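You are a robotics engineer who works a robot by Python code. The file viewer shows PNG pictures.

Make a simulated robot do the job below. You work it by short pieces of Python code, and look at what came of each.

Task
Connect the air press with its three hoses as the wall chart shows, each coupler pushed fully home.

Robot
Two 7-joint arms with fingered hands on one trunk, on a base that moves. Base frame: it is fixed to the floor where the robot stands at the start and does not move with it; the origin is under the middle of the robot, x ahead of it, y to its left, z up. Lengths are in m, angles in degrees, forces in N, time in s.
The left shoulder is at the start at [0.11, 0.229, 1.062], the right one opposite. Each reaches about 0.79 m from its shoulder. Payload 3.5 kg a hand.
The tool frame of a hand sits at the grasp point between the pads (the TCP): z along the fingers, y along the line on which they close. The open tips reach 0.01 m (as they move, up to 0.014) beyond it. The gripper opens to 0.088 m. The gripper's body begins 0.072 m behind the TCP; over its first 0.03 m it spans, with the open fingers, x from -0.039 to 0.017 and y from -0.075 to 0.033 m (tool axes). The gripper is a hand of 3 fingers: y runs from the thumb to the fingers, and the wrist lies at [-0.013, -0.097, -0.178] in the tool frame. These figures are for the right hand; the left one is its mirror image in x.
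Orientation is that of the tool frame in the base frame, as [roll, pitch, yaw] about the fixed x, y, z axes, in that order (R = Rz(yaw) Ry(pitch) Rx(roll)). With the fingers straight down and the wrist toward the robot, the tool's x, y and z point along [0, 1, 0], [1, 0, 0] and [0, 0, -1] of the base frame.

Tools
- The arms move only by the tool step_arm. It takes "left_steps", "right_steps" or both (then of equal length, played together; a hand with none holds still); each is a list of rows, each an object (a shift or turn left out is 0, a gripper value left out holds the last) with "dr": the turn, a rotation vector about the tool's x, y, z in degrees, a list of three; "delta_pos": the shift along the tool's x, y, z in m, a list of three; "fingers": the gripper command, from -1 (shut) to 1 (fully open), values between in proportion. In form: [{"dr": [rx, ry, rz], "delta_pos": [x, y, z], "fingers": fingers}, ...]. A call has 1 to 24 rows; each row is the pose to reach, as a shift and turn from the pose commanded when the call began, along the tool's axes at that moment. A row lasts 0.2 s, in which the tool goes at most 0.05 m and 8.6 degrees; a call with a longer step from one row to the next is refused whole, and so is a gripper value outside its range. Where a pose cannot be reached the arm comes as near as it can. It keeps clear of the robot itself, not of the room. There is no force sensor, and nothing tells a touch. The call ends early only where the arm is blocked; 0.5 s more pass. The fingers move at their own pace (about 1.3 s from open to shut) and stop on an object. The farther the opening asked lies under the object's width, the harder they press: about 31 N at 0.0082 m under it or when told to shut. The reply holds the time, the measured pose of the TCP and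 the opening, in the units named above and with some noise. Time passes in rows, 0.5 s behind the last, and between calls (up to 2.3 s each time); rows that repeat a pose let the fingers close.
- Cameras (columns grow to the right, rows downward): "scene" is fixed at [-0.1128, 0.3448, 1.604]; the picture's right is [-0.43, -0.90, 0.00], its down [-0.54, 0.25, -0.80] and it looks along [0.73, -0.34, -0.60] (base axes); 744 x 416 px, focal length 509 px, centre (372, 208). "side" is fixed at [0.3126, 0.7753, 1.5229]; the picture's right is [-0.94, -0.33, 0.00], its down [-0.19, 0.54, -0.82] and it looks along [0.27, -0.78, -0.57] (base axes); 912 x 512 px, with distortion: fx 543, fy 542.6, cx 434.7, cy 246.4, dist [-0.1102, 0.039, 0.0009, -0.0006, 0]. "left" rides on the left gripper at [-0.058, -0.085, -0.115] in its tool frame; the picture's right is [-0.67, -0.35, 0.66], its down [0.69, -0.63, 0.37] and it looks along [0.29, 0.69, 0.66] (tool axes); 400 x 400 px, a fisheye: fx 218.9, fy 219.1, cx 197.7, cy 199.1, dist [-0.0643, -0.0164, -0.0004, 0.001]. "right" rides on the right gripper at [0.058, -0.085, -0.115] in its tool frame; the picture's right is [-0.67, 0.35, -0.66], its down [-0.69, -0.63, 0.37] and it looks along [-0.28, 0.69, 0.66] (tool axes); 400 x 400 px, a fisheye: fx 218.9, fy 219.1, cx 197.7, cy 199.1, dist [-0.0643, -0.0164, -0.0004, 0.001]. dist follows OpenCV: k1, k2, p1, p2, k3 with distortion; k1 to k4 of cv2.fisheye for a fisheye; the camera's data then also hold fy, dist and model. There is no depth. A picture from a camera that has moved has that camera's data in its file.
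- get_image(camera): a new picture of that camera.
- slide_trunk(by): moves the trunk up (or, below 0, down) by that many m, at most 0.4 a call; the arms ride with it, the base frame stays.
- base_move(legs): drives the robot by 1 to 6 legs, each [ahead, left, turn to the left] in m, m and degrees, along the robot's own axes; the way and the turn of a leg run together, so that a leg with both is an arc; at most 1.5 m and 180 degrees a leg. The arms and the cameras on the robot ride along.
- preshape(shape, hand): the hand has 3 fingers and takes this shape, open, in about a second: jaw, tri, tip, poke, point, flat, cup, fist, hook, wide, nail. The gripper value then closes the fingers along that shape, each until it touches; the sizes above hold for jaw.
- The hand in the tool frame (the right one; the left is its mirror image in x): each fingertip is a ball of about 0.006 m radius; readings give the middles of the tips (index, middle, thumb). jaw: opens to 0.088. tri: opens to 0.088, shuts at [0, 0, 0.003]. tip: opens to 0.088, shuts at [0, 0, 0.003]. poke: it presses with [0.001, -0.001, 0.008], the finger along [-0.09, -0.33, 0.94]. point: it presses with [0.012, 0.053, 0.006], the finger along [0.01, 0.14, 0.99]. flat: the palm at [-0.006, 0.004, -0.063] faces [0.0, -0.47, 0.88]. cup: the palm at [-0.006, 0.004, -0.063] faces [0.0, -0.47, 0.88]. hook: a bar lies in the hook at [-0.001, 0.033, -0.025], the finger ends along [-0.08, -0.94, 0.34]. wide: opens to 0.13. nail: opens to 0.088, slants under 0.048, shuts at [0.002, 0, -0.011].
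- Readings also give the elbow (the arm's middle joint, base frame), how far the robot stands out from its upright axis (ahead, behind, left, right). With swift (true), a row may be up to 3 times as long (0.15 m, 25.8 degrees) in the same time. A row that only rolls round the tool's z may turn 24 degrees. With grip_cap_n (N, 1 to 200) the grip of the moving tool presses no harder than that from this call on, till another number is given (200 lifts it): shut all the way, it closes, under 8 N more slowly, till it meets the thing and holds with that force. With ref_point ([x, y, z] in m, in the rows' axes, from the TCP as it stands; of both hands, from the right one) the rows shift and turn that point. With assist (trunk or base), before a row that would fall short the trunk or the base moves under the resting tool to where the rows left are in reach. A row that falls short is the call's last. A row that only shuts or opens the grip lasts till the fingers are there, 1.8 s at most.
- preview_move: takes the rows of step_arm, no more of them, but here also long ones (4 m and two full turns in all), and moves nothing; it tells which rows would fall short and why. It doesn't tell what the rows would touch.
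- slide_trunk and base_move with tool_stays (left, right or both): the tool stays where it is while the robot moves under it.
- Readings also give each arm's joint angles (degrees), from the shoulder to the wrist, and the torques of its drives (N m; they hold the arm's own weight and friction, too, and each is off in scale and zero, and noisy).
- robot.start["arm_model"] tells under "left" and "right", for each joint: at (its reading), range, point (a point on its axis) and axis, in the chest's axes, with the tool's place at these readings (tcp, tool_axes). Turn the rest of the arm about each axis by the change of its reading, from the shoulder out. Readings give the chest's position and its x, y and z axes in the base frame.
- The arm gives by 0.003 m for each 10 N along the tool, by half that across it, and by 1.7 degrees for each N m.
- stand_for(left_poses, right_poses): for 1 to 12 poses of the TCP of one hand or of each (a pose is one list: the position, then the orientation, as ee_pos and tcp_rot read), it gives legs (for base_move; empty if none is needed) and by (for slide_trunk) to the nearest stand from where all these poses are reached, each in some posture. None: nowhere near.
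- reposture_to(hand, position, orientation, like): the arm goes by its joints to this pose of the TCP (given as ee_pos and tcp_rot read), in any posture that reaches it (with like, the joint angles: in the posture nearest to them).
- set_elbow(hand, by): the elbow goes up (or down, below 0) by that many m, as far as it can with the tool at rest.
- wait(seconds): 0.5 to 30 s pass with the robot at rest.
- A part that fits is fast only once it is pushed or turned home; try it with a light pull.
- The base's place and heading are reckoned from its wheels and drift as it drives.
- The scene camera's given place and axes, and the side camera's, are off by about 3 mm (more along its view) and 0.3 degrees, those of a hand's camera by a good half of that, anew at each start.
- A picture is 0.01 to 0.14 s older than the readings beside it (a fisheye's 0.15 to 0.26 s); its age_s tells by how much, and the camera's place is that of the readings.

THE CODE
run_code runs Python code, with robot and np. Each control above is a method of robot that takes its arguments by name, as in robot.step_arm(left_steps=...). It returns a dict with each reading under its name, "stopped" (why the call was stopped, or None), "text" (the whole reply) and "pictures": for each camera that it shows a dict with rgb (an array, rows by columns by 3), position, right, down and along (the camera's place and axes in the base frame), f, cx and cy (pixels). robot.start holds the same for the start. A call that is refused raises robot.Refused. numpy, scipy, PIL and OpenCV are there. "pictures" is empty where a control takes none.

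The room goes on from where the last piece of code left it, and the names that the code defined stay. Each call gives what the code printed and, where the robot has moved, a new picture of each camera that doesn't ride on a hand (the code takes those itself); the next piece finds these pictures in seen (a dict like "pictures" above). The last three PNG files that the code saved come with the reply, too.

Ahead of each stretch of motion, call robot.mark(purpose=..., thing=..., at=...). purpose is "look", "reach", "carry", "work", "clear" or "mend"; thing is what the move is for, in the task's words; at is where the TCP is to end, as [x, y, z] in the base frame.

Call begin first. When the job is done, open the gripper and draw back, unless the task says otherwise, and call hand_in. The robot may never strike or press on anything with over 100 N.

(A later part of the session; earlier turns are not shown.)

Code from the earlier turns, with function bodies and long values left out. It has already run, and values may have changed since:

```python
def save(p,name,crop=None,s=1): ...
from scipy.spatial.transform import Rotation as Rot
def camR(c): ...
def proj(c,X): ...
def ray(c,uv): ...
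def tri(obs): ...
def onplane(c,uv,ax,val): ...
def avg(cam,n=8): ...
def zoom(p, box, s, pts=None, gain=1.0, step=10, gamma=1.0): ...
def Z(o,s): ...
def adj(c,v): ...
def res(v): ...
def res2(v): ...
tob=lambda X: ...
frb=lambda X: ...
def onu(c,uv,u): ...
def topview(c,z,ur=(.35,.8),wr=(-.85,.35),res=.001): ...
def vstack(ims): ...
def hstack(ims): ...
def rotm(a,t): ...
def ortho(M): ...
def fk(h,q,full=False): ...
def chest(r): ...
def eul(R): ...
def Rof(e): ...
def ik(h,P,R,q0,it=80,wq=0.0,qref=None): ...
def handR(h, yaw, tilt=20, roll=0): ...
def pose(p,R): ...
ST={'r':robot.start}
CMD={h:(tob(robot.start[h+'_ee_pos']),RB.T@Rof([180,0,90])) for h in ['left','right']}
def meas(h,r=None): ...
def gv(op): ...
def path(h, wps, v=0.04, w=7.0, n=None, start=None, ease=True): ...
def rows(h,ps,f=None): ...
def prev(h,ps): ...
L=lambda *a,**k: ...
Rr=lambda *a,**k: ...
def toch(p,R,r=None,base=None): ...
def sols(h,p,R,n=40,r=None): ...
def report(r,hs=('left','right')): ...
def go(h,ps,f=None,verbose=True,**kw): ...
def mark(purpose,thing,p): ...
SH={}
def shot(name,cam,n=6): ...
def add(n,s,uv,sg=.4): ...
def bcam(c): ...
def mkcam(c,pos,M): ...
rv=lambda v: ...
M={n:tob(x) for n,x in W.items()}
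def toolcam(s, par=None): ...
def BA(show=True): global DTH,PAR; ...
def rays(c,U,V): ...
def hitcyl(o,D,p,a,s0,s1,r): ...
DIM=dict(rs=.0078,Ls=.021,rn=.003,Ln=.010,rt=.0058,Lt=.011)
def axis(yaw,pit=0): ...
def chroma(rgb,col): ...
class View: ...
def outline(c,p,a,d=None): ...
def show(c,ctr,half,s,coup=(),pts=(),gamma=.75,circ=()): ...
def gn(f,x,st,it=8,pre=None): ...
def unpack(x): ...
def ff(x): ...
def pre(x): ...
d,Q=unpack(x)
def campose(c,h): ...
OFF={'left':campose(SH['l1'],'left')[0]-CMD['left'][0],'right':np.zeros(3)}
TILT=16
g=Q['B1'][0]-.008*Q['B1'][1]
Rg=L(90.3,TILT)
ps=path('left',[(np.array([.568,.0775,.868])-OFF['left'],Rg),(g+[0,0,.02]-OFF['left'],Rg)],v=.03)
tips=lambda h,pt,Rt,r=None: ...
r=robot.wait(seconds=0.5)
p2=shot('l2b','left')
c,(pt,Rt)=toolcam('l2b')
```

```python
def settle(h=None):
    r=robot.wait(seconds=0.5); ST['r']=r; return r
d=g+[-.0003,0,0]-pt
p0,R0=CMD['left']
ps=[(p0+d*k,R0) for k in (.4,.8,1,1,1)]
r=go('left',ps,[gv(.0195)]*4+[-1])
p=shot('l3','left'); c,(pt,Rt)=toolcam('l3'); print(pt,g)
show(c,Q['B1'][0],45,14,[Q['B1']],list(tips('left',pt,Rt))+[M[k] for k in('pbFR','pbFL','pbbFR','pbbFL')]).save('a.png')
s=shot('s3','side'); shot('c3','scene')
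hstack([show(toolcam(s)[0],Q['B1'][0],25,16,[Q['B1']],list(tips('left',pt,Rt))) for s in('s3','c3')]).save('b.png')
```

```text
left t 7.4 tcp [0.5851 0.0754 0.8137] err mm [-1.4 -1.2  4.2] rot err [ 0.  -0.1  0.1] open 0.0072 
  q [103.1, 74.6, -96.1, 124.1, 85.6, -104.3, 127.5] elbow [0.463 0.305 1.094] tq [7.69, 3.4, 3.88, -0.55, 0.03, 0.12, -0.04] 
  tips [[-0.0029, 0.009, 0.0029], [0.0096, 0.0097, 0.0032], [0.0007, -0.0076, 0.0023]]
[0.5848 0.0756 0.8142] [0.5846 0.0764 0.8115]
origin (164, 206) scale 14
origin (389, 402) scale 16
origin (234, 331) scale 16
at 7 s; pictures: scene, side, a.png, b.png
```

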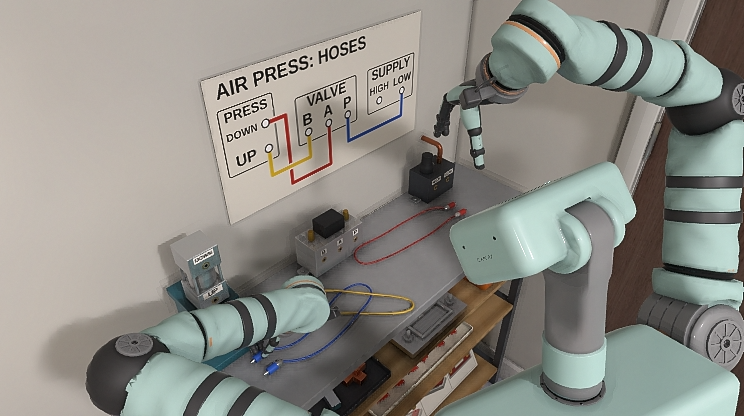

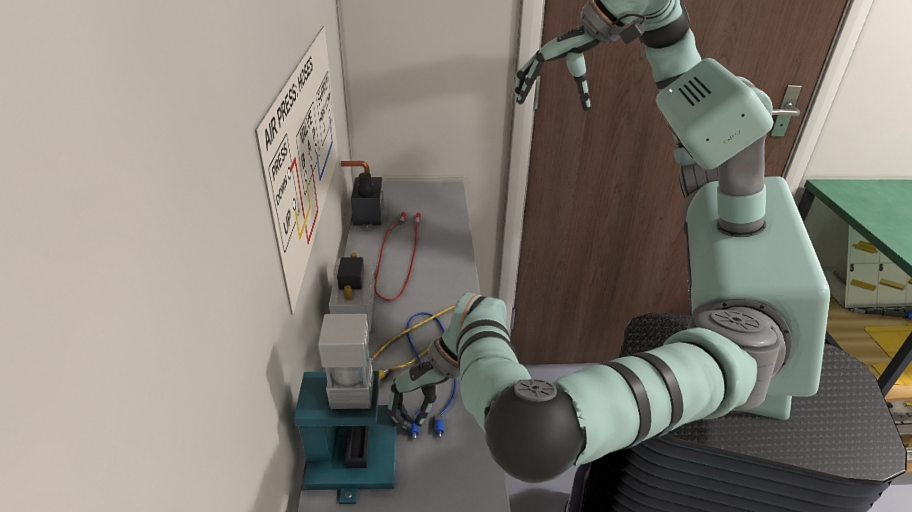

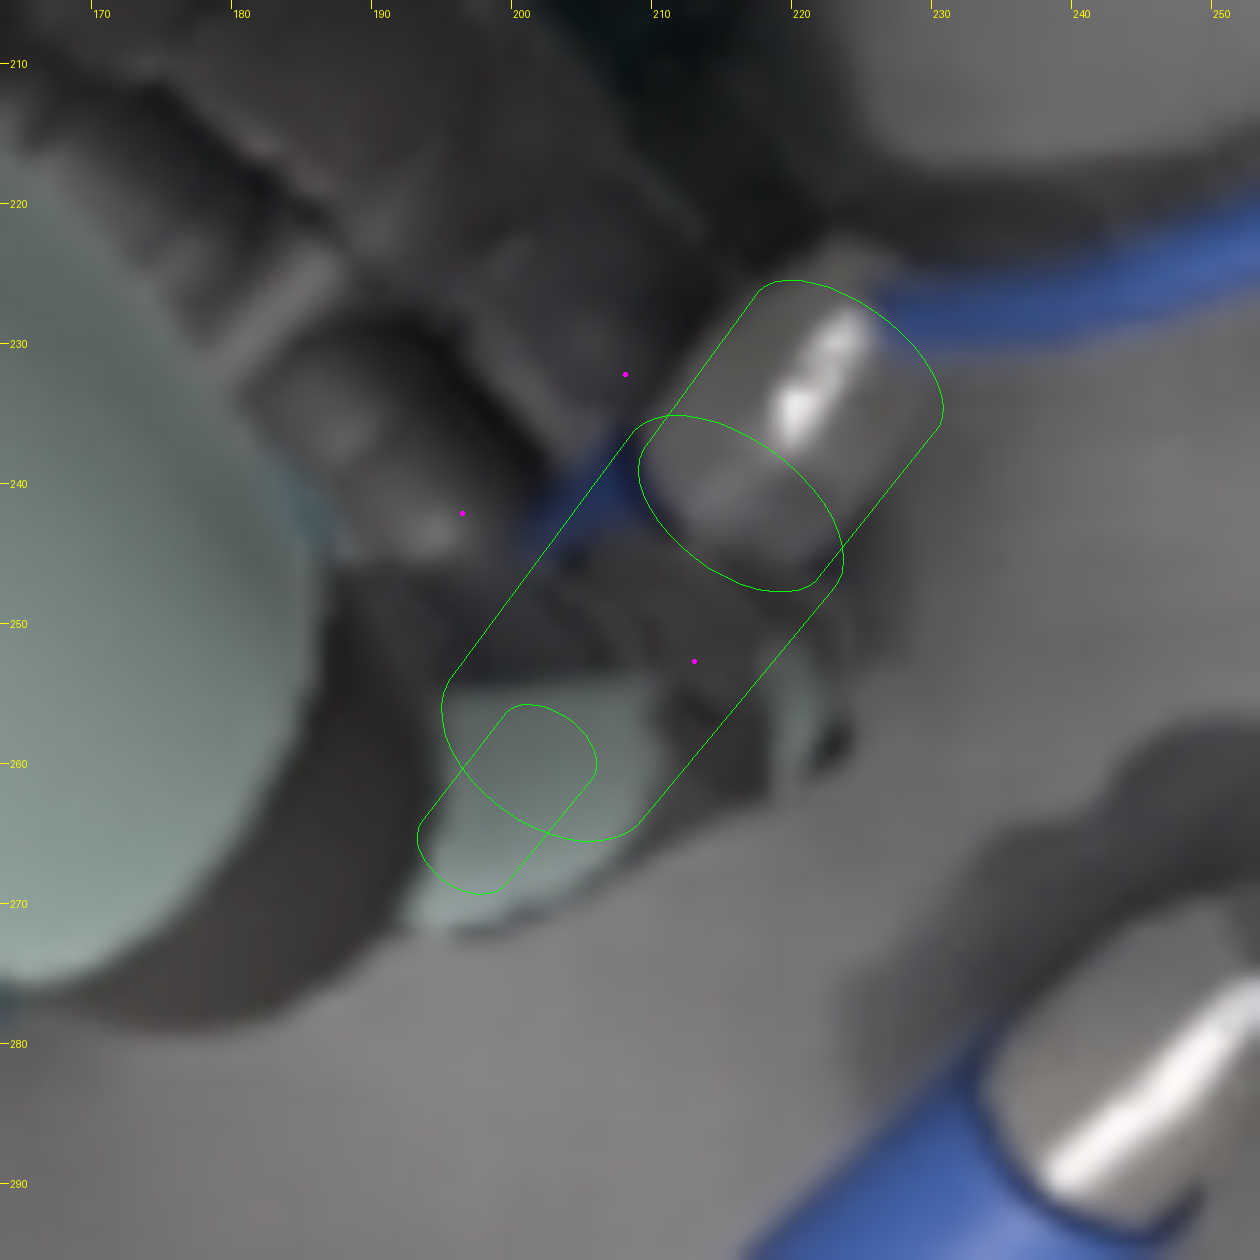

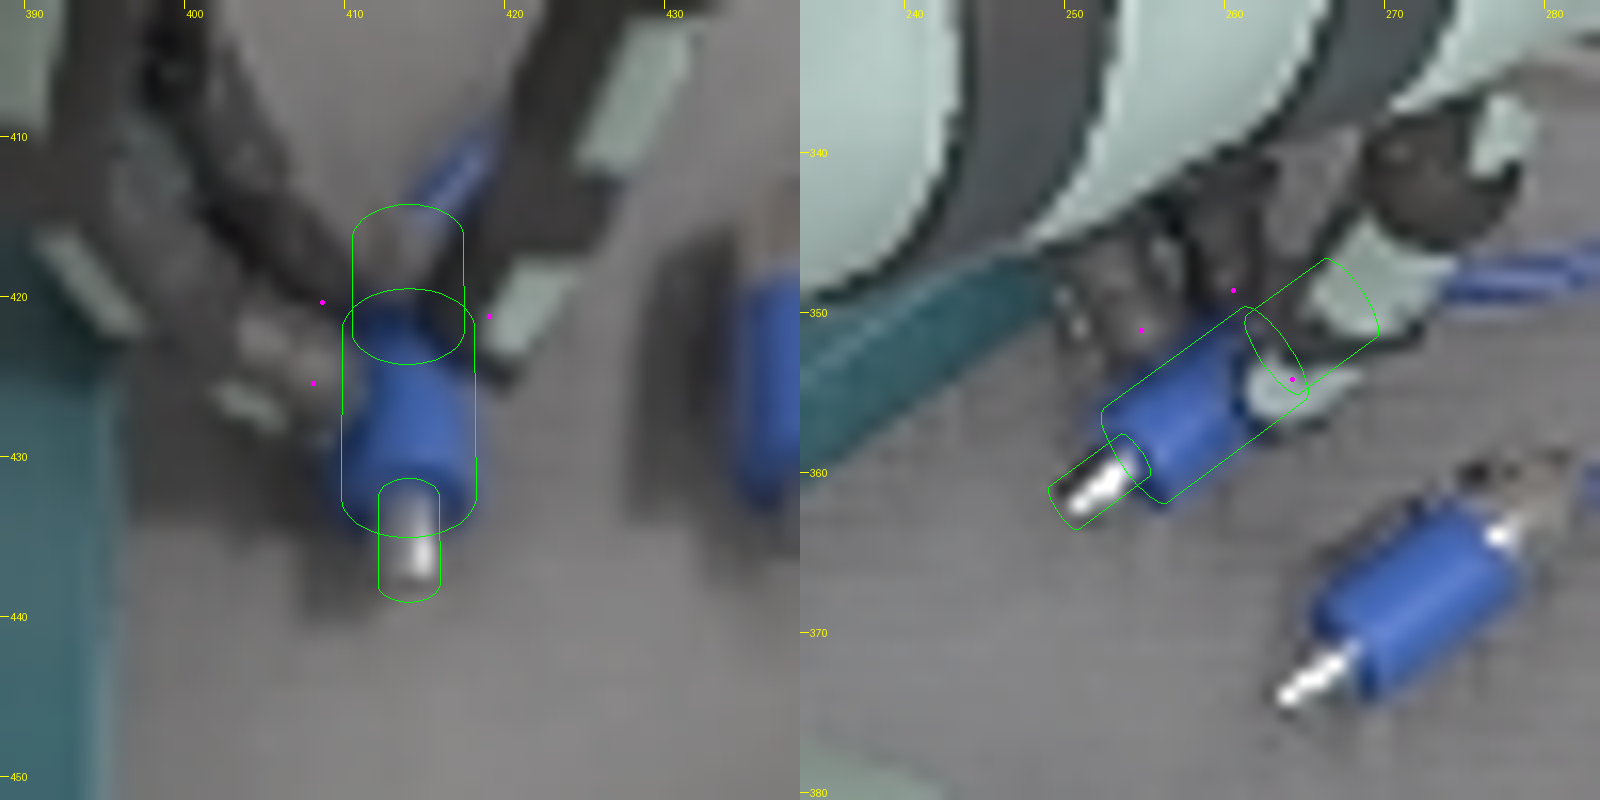

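```python
p0,R0=CMD['left']; d=np.array([0,.0006,-.0028])
r=go('left',[(p0,R0),(p0+d,R0),(p0+d,R0),(p0+d,R0)],[gv(.017)]*3+[-1])
p=shot('l3','left'); c,(pt,Rt)=toolcam('l3'); print(pt,g)
show(c,Q['B1'][0],45,14,[Q['B1']],list(tips('left',pt,Rt))+[M[k] for k in('pbFR','pbFL','pbbFR','pbbFL')]).save('a.png')
s=shot('s3','side'); shot('c3','scene')
hstack([show(toolcam(s)[0],Q['B1'][0],25,16,[Q['B1']],list(tips('left',pt,Rt))) for s in('s3','c3')]).save('b.png')
```

```text
left t 9.6 tcp [0.5846 0.0751 0.812 ] err mm [-1.9 -2.1  5.3] rot err [ 0.  -0.1  0.1] open 0.0078 
  q [102.8, 74.4, -96.3, 124.2, 85.1, -104.3, 127.9] elbow [0.461 0.303 1.096] tq [7.4, 3.27, 3.79, -0.49, -0.14, 0.23, 0.0] 
  tips [[-0.0052, 0.0092, 0.0028], [0.0092, 0.0097, 0.0021], [-0.0004, -0.0114, 0.0027]]
[0.584  0.0761 0.8113] [0.5846 0.0764 0.8115]
origin (161, 204) scale 14
origin (389, 402) scale 16
origin (234, 331) scale 16
at 10 s; pictures: scene, side, a.png, b.png
```

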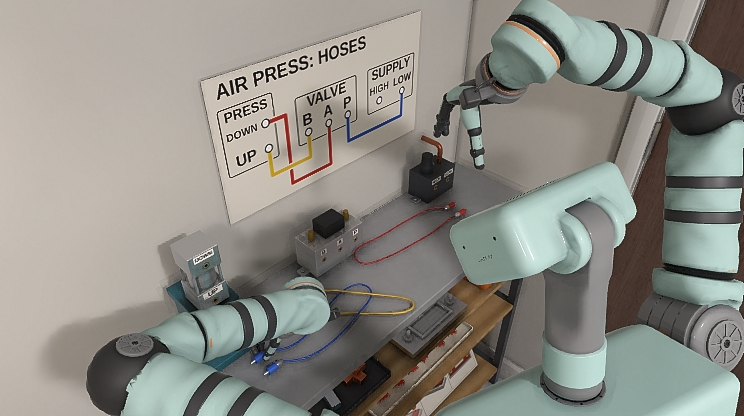

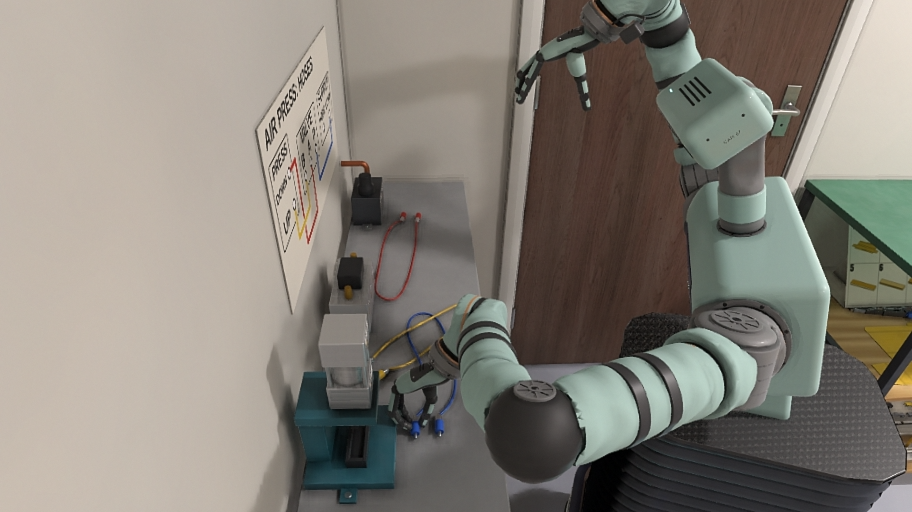

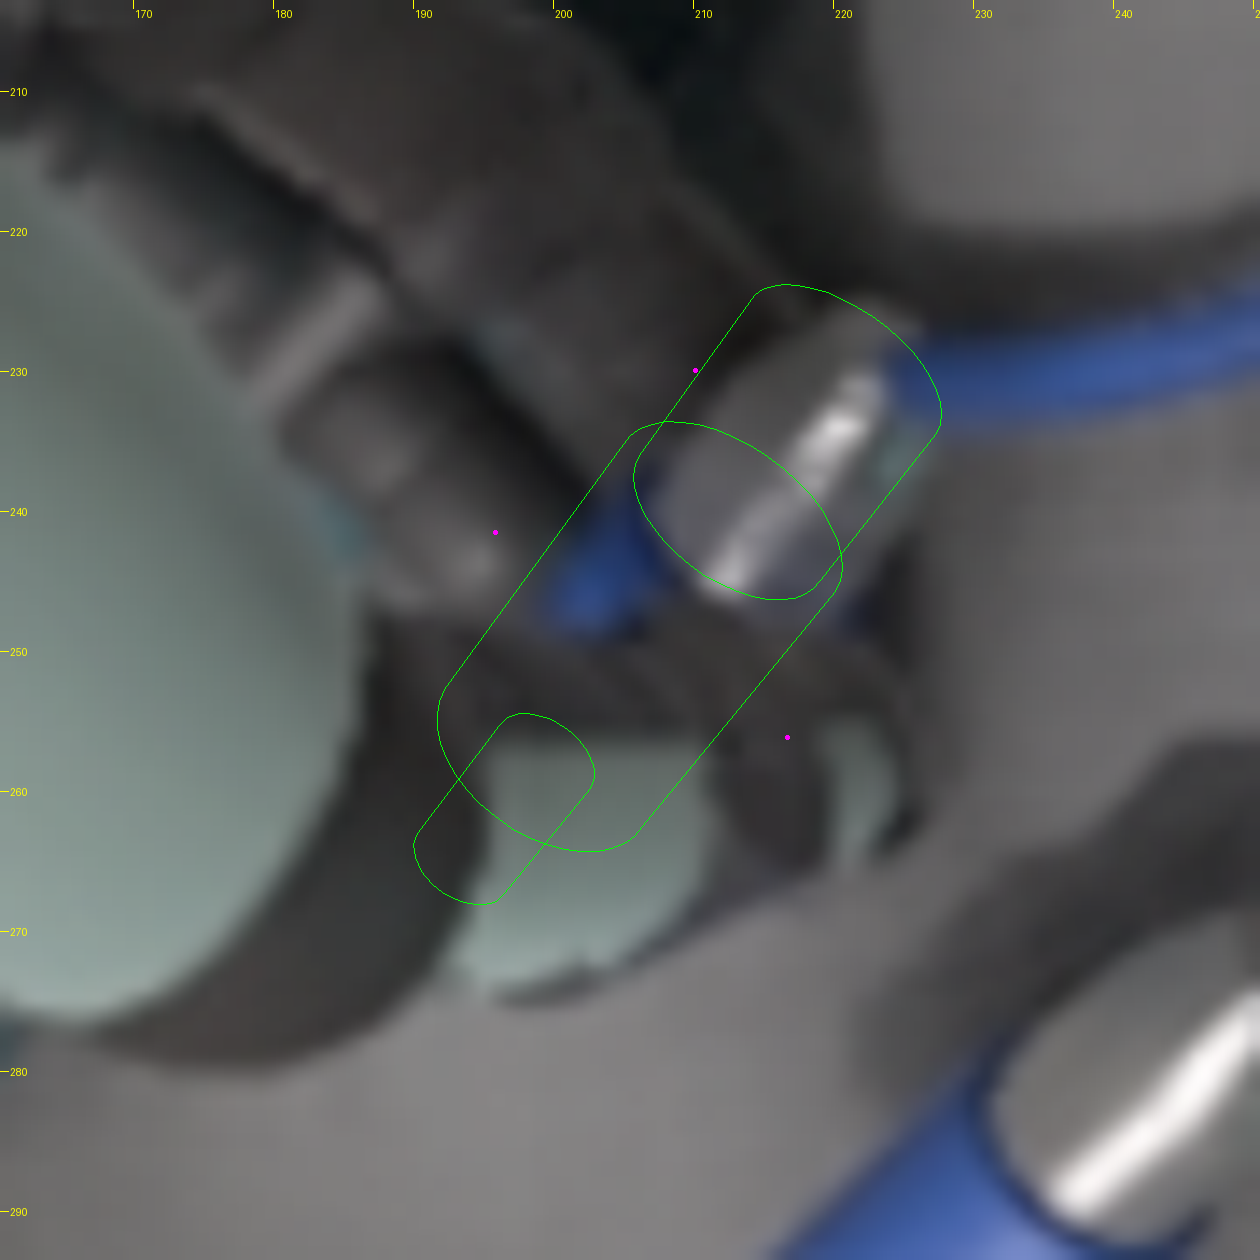

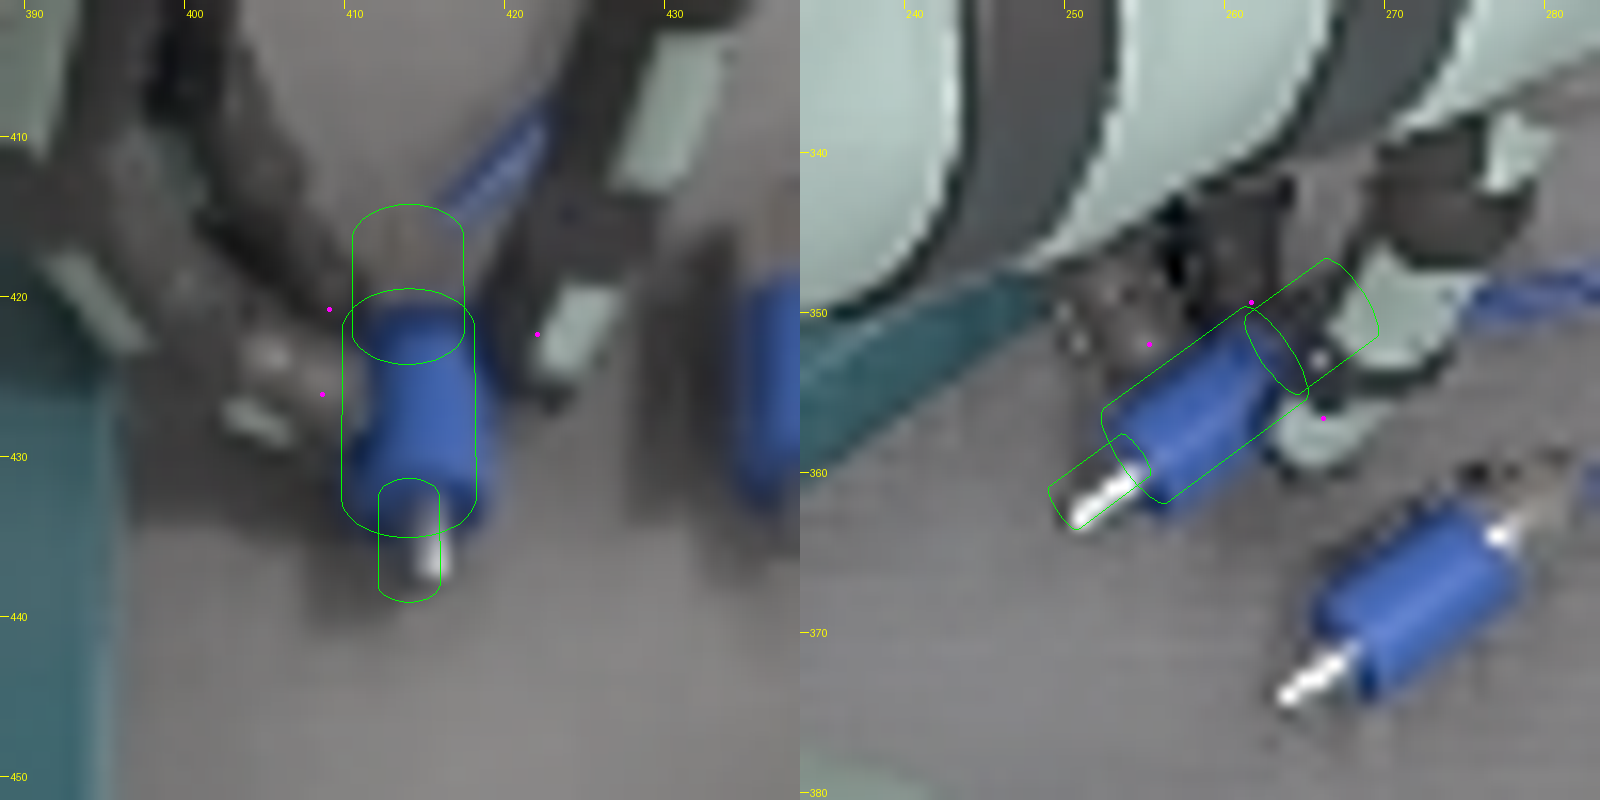

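```python
GR={}
pg,Rg_=meas('left'); GR['left']=(Rg_.T@(Q['B1'][0]+[-.0012,0,0]-pg),Rg_.T@Q['B1'][1]); print(GR)
mark('carry','blue hose coupler to valve port P',[.653,-.252,.845])
p0,R0=CMD['left']
ps=path('left',[(p0+[-.004,0,.025],R0),([.555,.08,.90],R0),([.54,.075,1.05],L(75,TILT))],v=.035)
r=go('left',ps); settle()
p=shot('l4','left'); c,(pt,Rt)=toolcam('l4'); report(ST['r'],['left']); print(pt)
held=lambda h,pt,Rt:(pt+Rt@GR[h][0],Rt@GR[h][1])
show(c,pt,45,14,[held('left',pt,Rt)],list(tips('left',pt,Rt))).save('a.png')
s=shot('s4','side'); shot('c4','scene'); pt,Rt=meas('left')
hstack([show(toolcam(s)[0],pt,25,16,[held('left',pt,Rt)],list(tips('left',pt,Rt))) for s in('s4','c4')]).save('b.png')
vstack([topview(toolcam(s)[0]|dict(position=frb(toolcam(s)[0]['position']),**{k:frb(toolcam(s)[0][k]) for k in('right','down','along')}),.803) for s in('c4','s4')]).save('c.png')
```

```text
{'left': (array([ 0.0076, -0.0004,  0.0073]), array([0.9613, 0.0003, 0.2756]))}
left t 12.1 tcp [0.5393 0.0743 1.0544] err mm [-0.7 -0.7  4.4] rot err [-0.2 -0.   0.3] open 0.0001 
  q [131.5, 87.8, -81.0, 126.4, 124.8, -119.2, 104.7] elbow [0.399 0.349 1.185] tq [7.46, -0.27, 4.82, -2.87, -0.34, -0.08, 0.02] 
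  tips [[-0.0056, -0.0046, 0.0], [0.0101, 0.004, 0.0031], [0.0013, 0.0095, -0.0025]]
left t 12.6 tcp [0.5393 0.0743 1.0542] err mm [-0.7 -0.7  4.2] rot err [-0.2 -0.   0.3] open 0.0001 
  q [131.5, 87.8, -81.0, 126.4, 124.8, -119.2, 104.7] elbow [0.399 0.349 1.185] tq [6.98, -0.96, 4.79, -2.61, -0.4, -0.01, 0.04] 
  tips [[-0.0049, -0.0037, -0.0011], [0.0101, 0.004, 0.0031], [0.0006, 0.0103, -0.0031]]
[0.5383 0.0754 1.0529]
origin (163, 198) scale 14
origin (420, 279) scale 16
origin (235, 244) scale 16
at 13 s; pictures: scene, side, a.png, b.png, c.png
```

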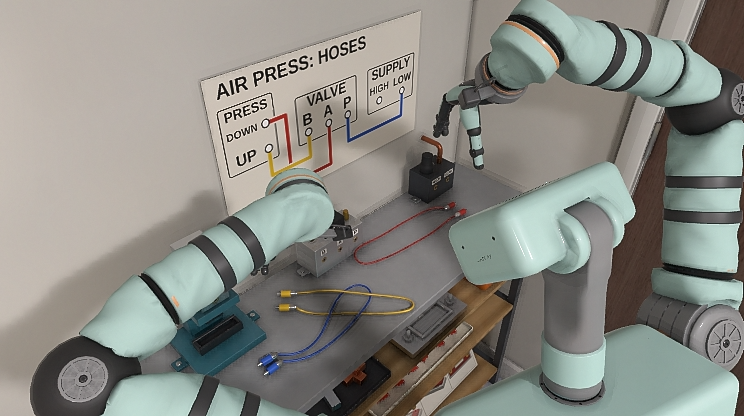

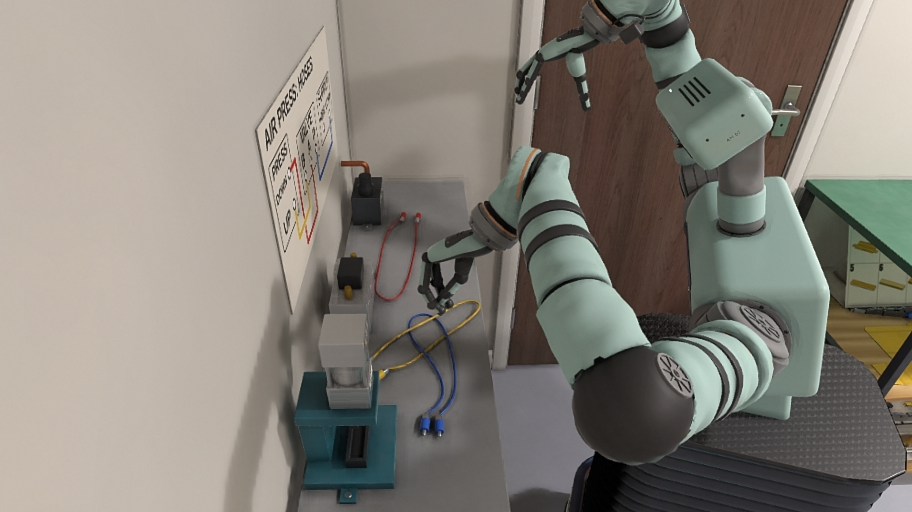

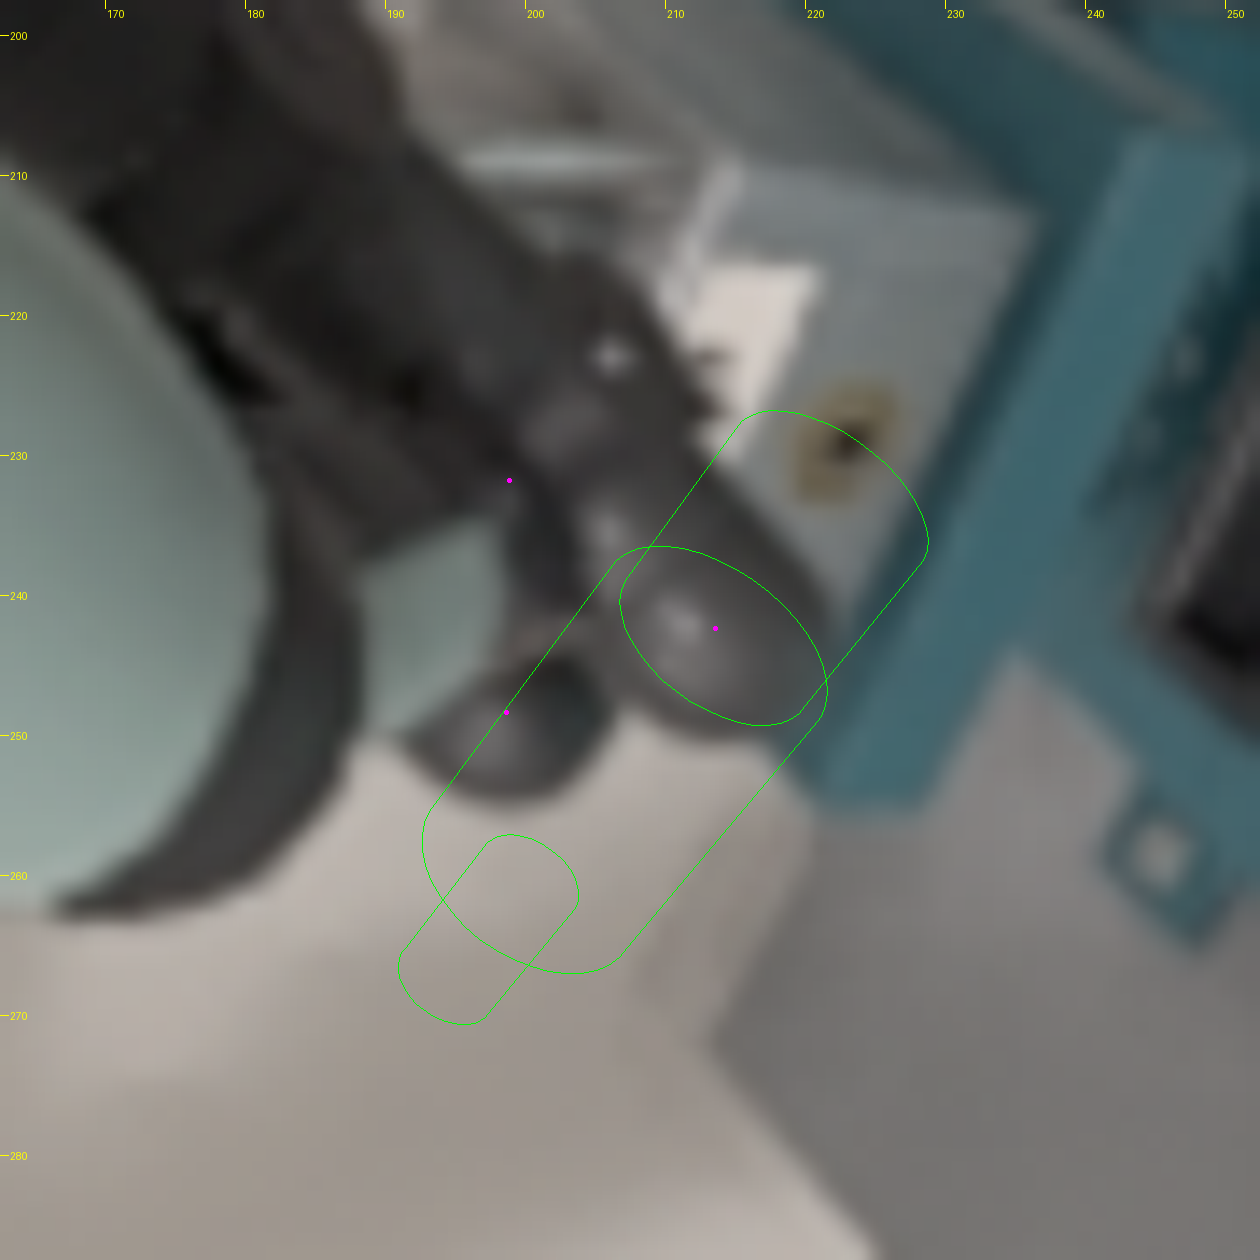

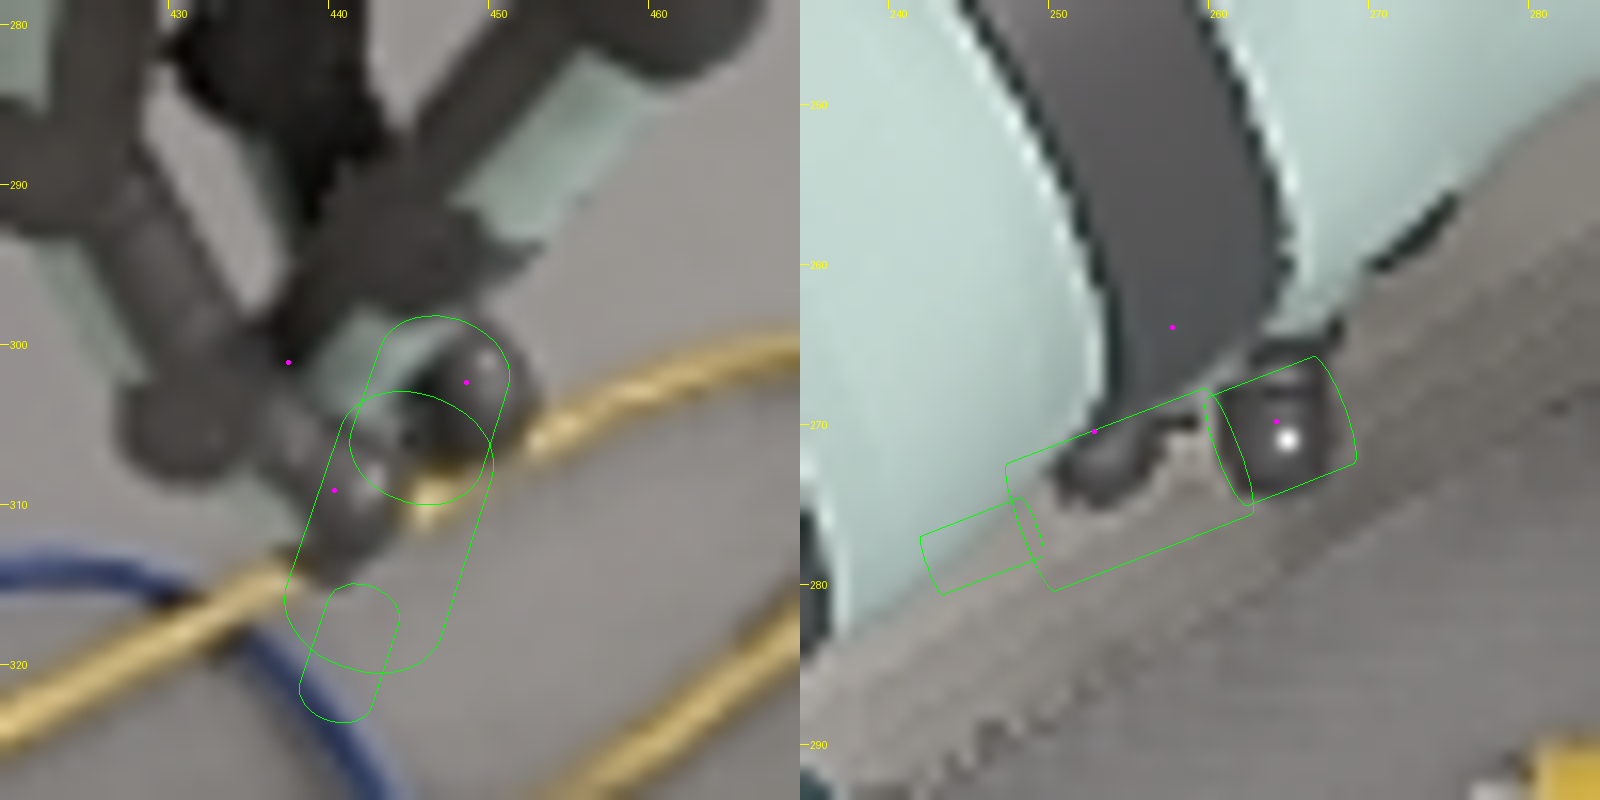

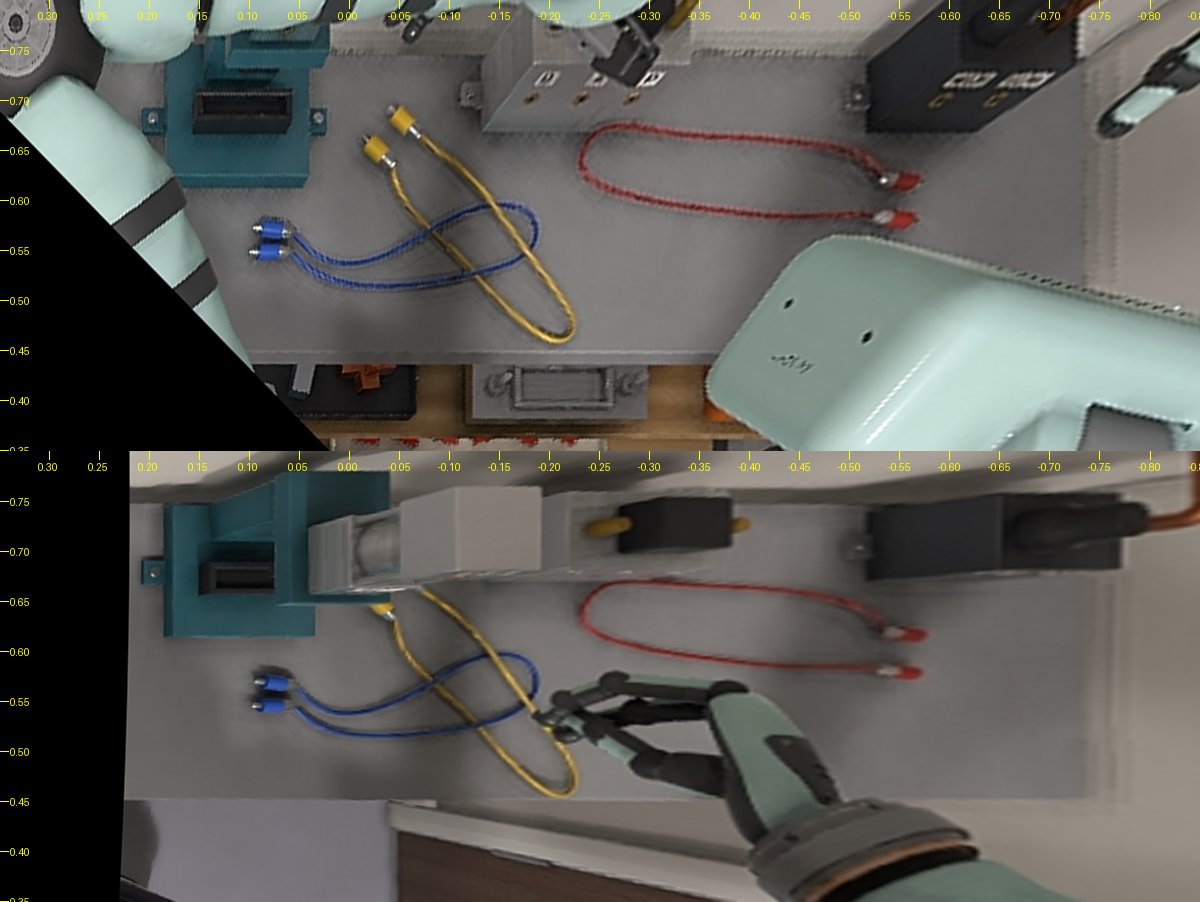

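```python
def fitcoup(shots,p0,yaw0,col,zfix=.8071,masks=None,it=8):
    vs=[View(toolcam(s)[0],np.array(p0),col,mask=(masks or {}).get(s)) for s in shots]
    un=lambda x:(np.array([x[0],x[1],zfix]),axis(x[2]))
    x,sd=gn(lambda x:np.concatenate([v.res(*un(x),DIM) for v in vs]),[p0[0],p0[1],yaw0],[.0002,.0002,1],it,lambda x:[v.prep(*un(x),DIM) for v in vs])
    print('fit',x,sd); return un(x)
Q['B1']=fitcoup(['s4','c4'],[.568,.079,.8071],90,'blue'); Q['B2']=fitcoup(['s4','c4'],[.545,.084,.8071],90,'blue')
mark('mend','blue hose coupler',[.568,.074,.80])
r=robot.preshape(shape='nail',hand='left'); report(r,['left'])
OFF['left']=np.array([-.0015,0,.003])
Rg=L(90,0)
ps=path('left',[(np.array([.56,.075,.90])-OFF['left'],Rg),(np.array([.567,.074,.84])-OFF['left'],Rg)],v=.04)
n=len(ps); r=go('left',ps,list(np.interp(np.arange(n),[0,n-3],[.8,gv(.023)]))); settle(); report(ST['r'],['left'])
p=shot('l5','left'); c,(pt,Rt)=toolcam('l5'); print(pt)
show(c,pt+[0,0,-.005],70,9,[Q['B1'],Q['B2']],list(tips('left',pt,Rt))).save('a.png')
s=shot('s5','side'); shot('c5','scene'); pt,Rt=meas('left')
hstack([show(toolcam(s)[0],pt+[0,0,.015],45,10,[Q['B1'],Q['B2']],list(tips('left',pt,Rt))) for s in('s5','c5')]).save('b.png')
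save(p,'c.png',None,3)
```

```text
fit [ 0.5679  0.0799 82.1457] [0.     0.0001 0.4231]
fit [ 0.5458  0.0834 88.0306] [0.     0.0001 0.4217]
left t 13.5 tcp [0.5393 0.0743 1.0541] err mm [-0.7 -0.7  4.1] rot err [-0.2 -0.   0.3] open 0.0798 
  q [131.5, 87.8, -81.0, 126.4, 124.8, -119.2, 104.7] elbow [0.399 0.349 1.185] tq [7.31, -0.48, 5.1, -2.64, -0.42, 0.0, 0.03] 
  tips [[-0.0014, 0.0437, 0.0041], [0.0081, -0.0048, -0.0362], [0.0009, -0.0397, 0.0037]]
left t 15.7 tcp [0.5668 0.0745 0.8394] err mm [-1.7  0.5  2.4] rot err [-0.1  0.1  0.1] open 0.025 
  q [101.9, 87.1, -91.4, 133.1, 79.0, -88.3, 125.4] elbow [0.424 0.363 1.109] tq [8.15, 3.12, 5.45, -0.56, -0.37, 0.03, 0.01] 
  tips [[-0.0017, 0.0163, -0.0111], [0.0078, -0.0031, -0.04], [-0.0014, -0.0198, -0.0118]]
left t 16.2 tcp [0.567  0.0744 0.8396] err mm [-1.5  0.4  2.6] rot err [-0.1 -0.   0.1] open 0.0225 
  q [101.9, 87.1, -91.4, 133.1, 79.0, -88.3, 125.4] elbow [0.424 0.363 1.109] tq [8.3, 2.96, 5.33, -0.7, -0.33, -0.01, 0.03] 
  tips [[-0.0019, 0.0172, -0.0112], [0.0078, -0.0031, -0.04], [-0.0007, -0.0182, -0.0121]]
[0.5665 0.0745 0.8399]
origin (142, 175) scale 9
origin (380, 358) scale 10
origin (221, 297) scale 10
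at 16 s; pictures: scene, side, a.png, b.png, c.png
```

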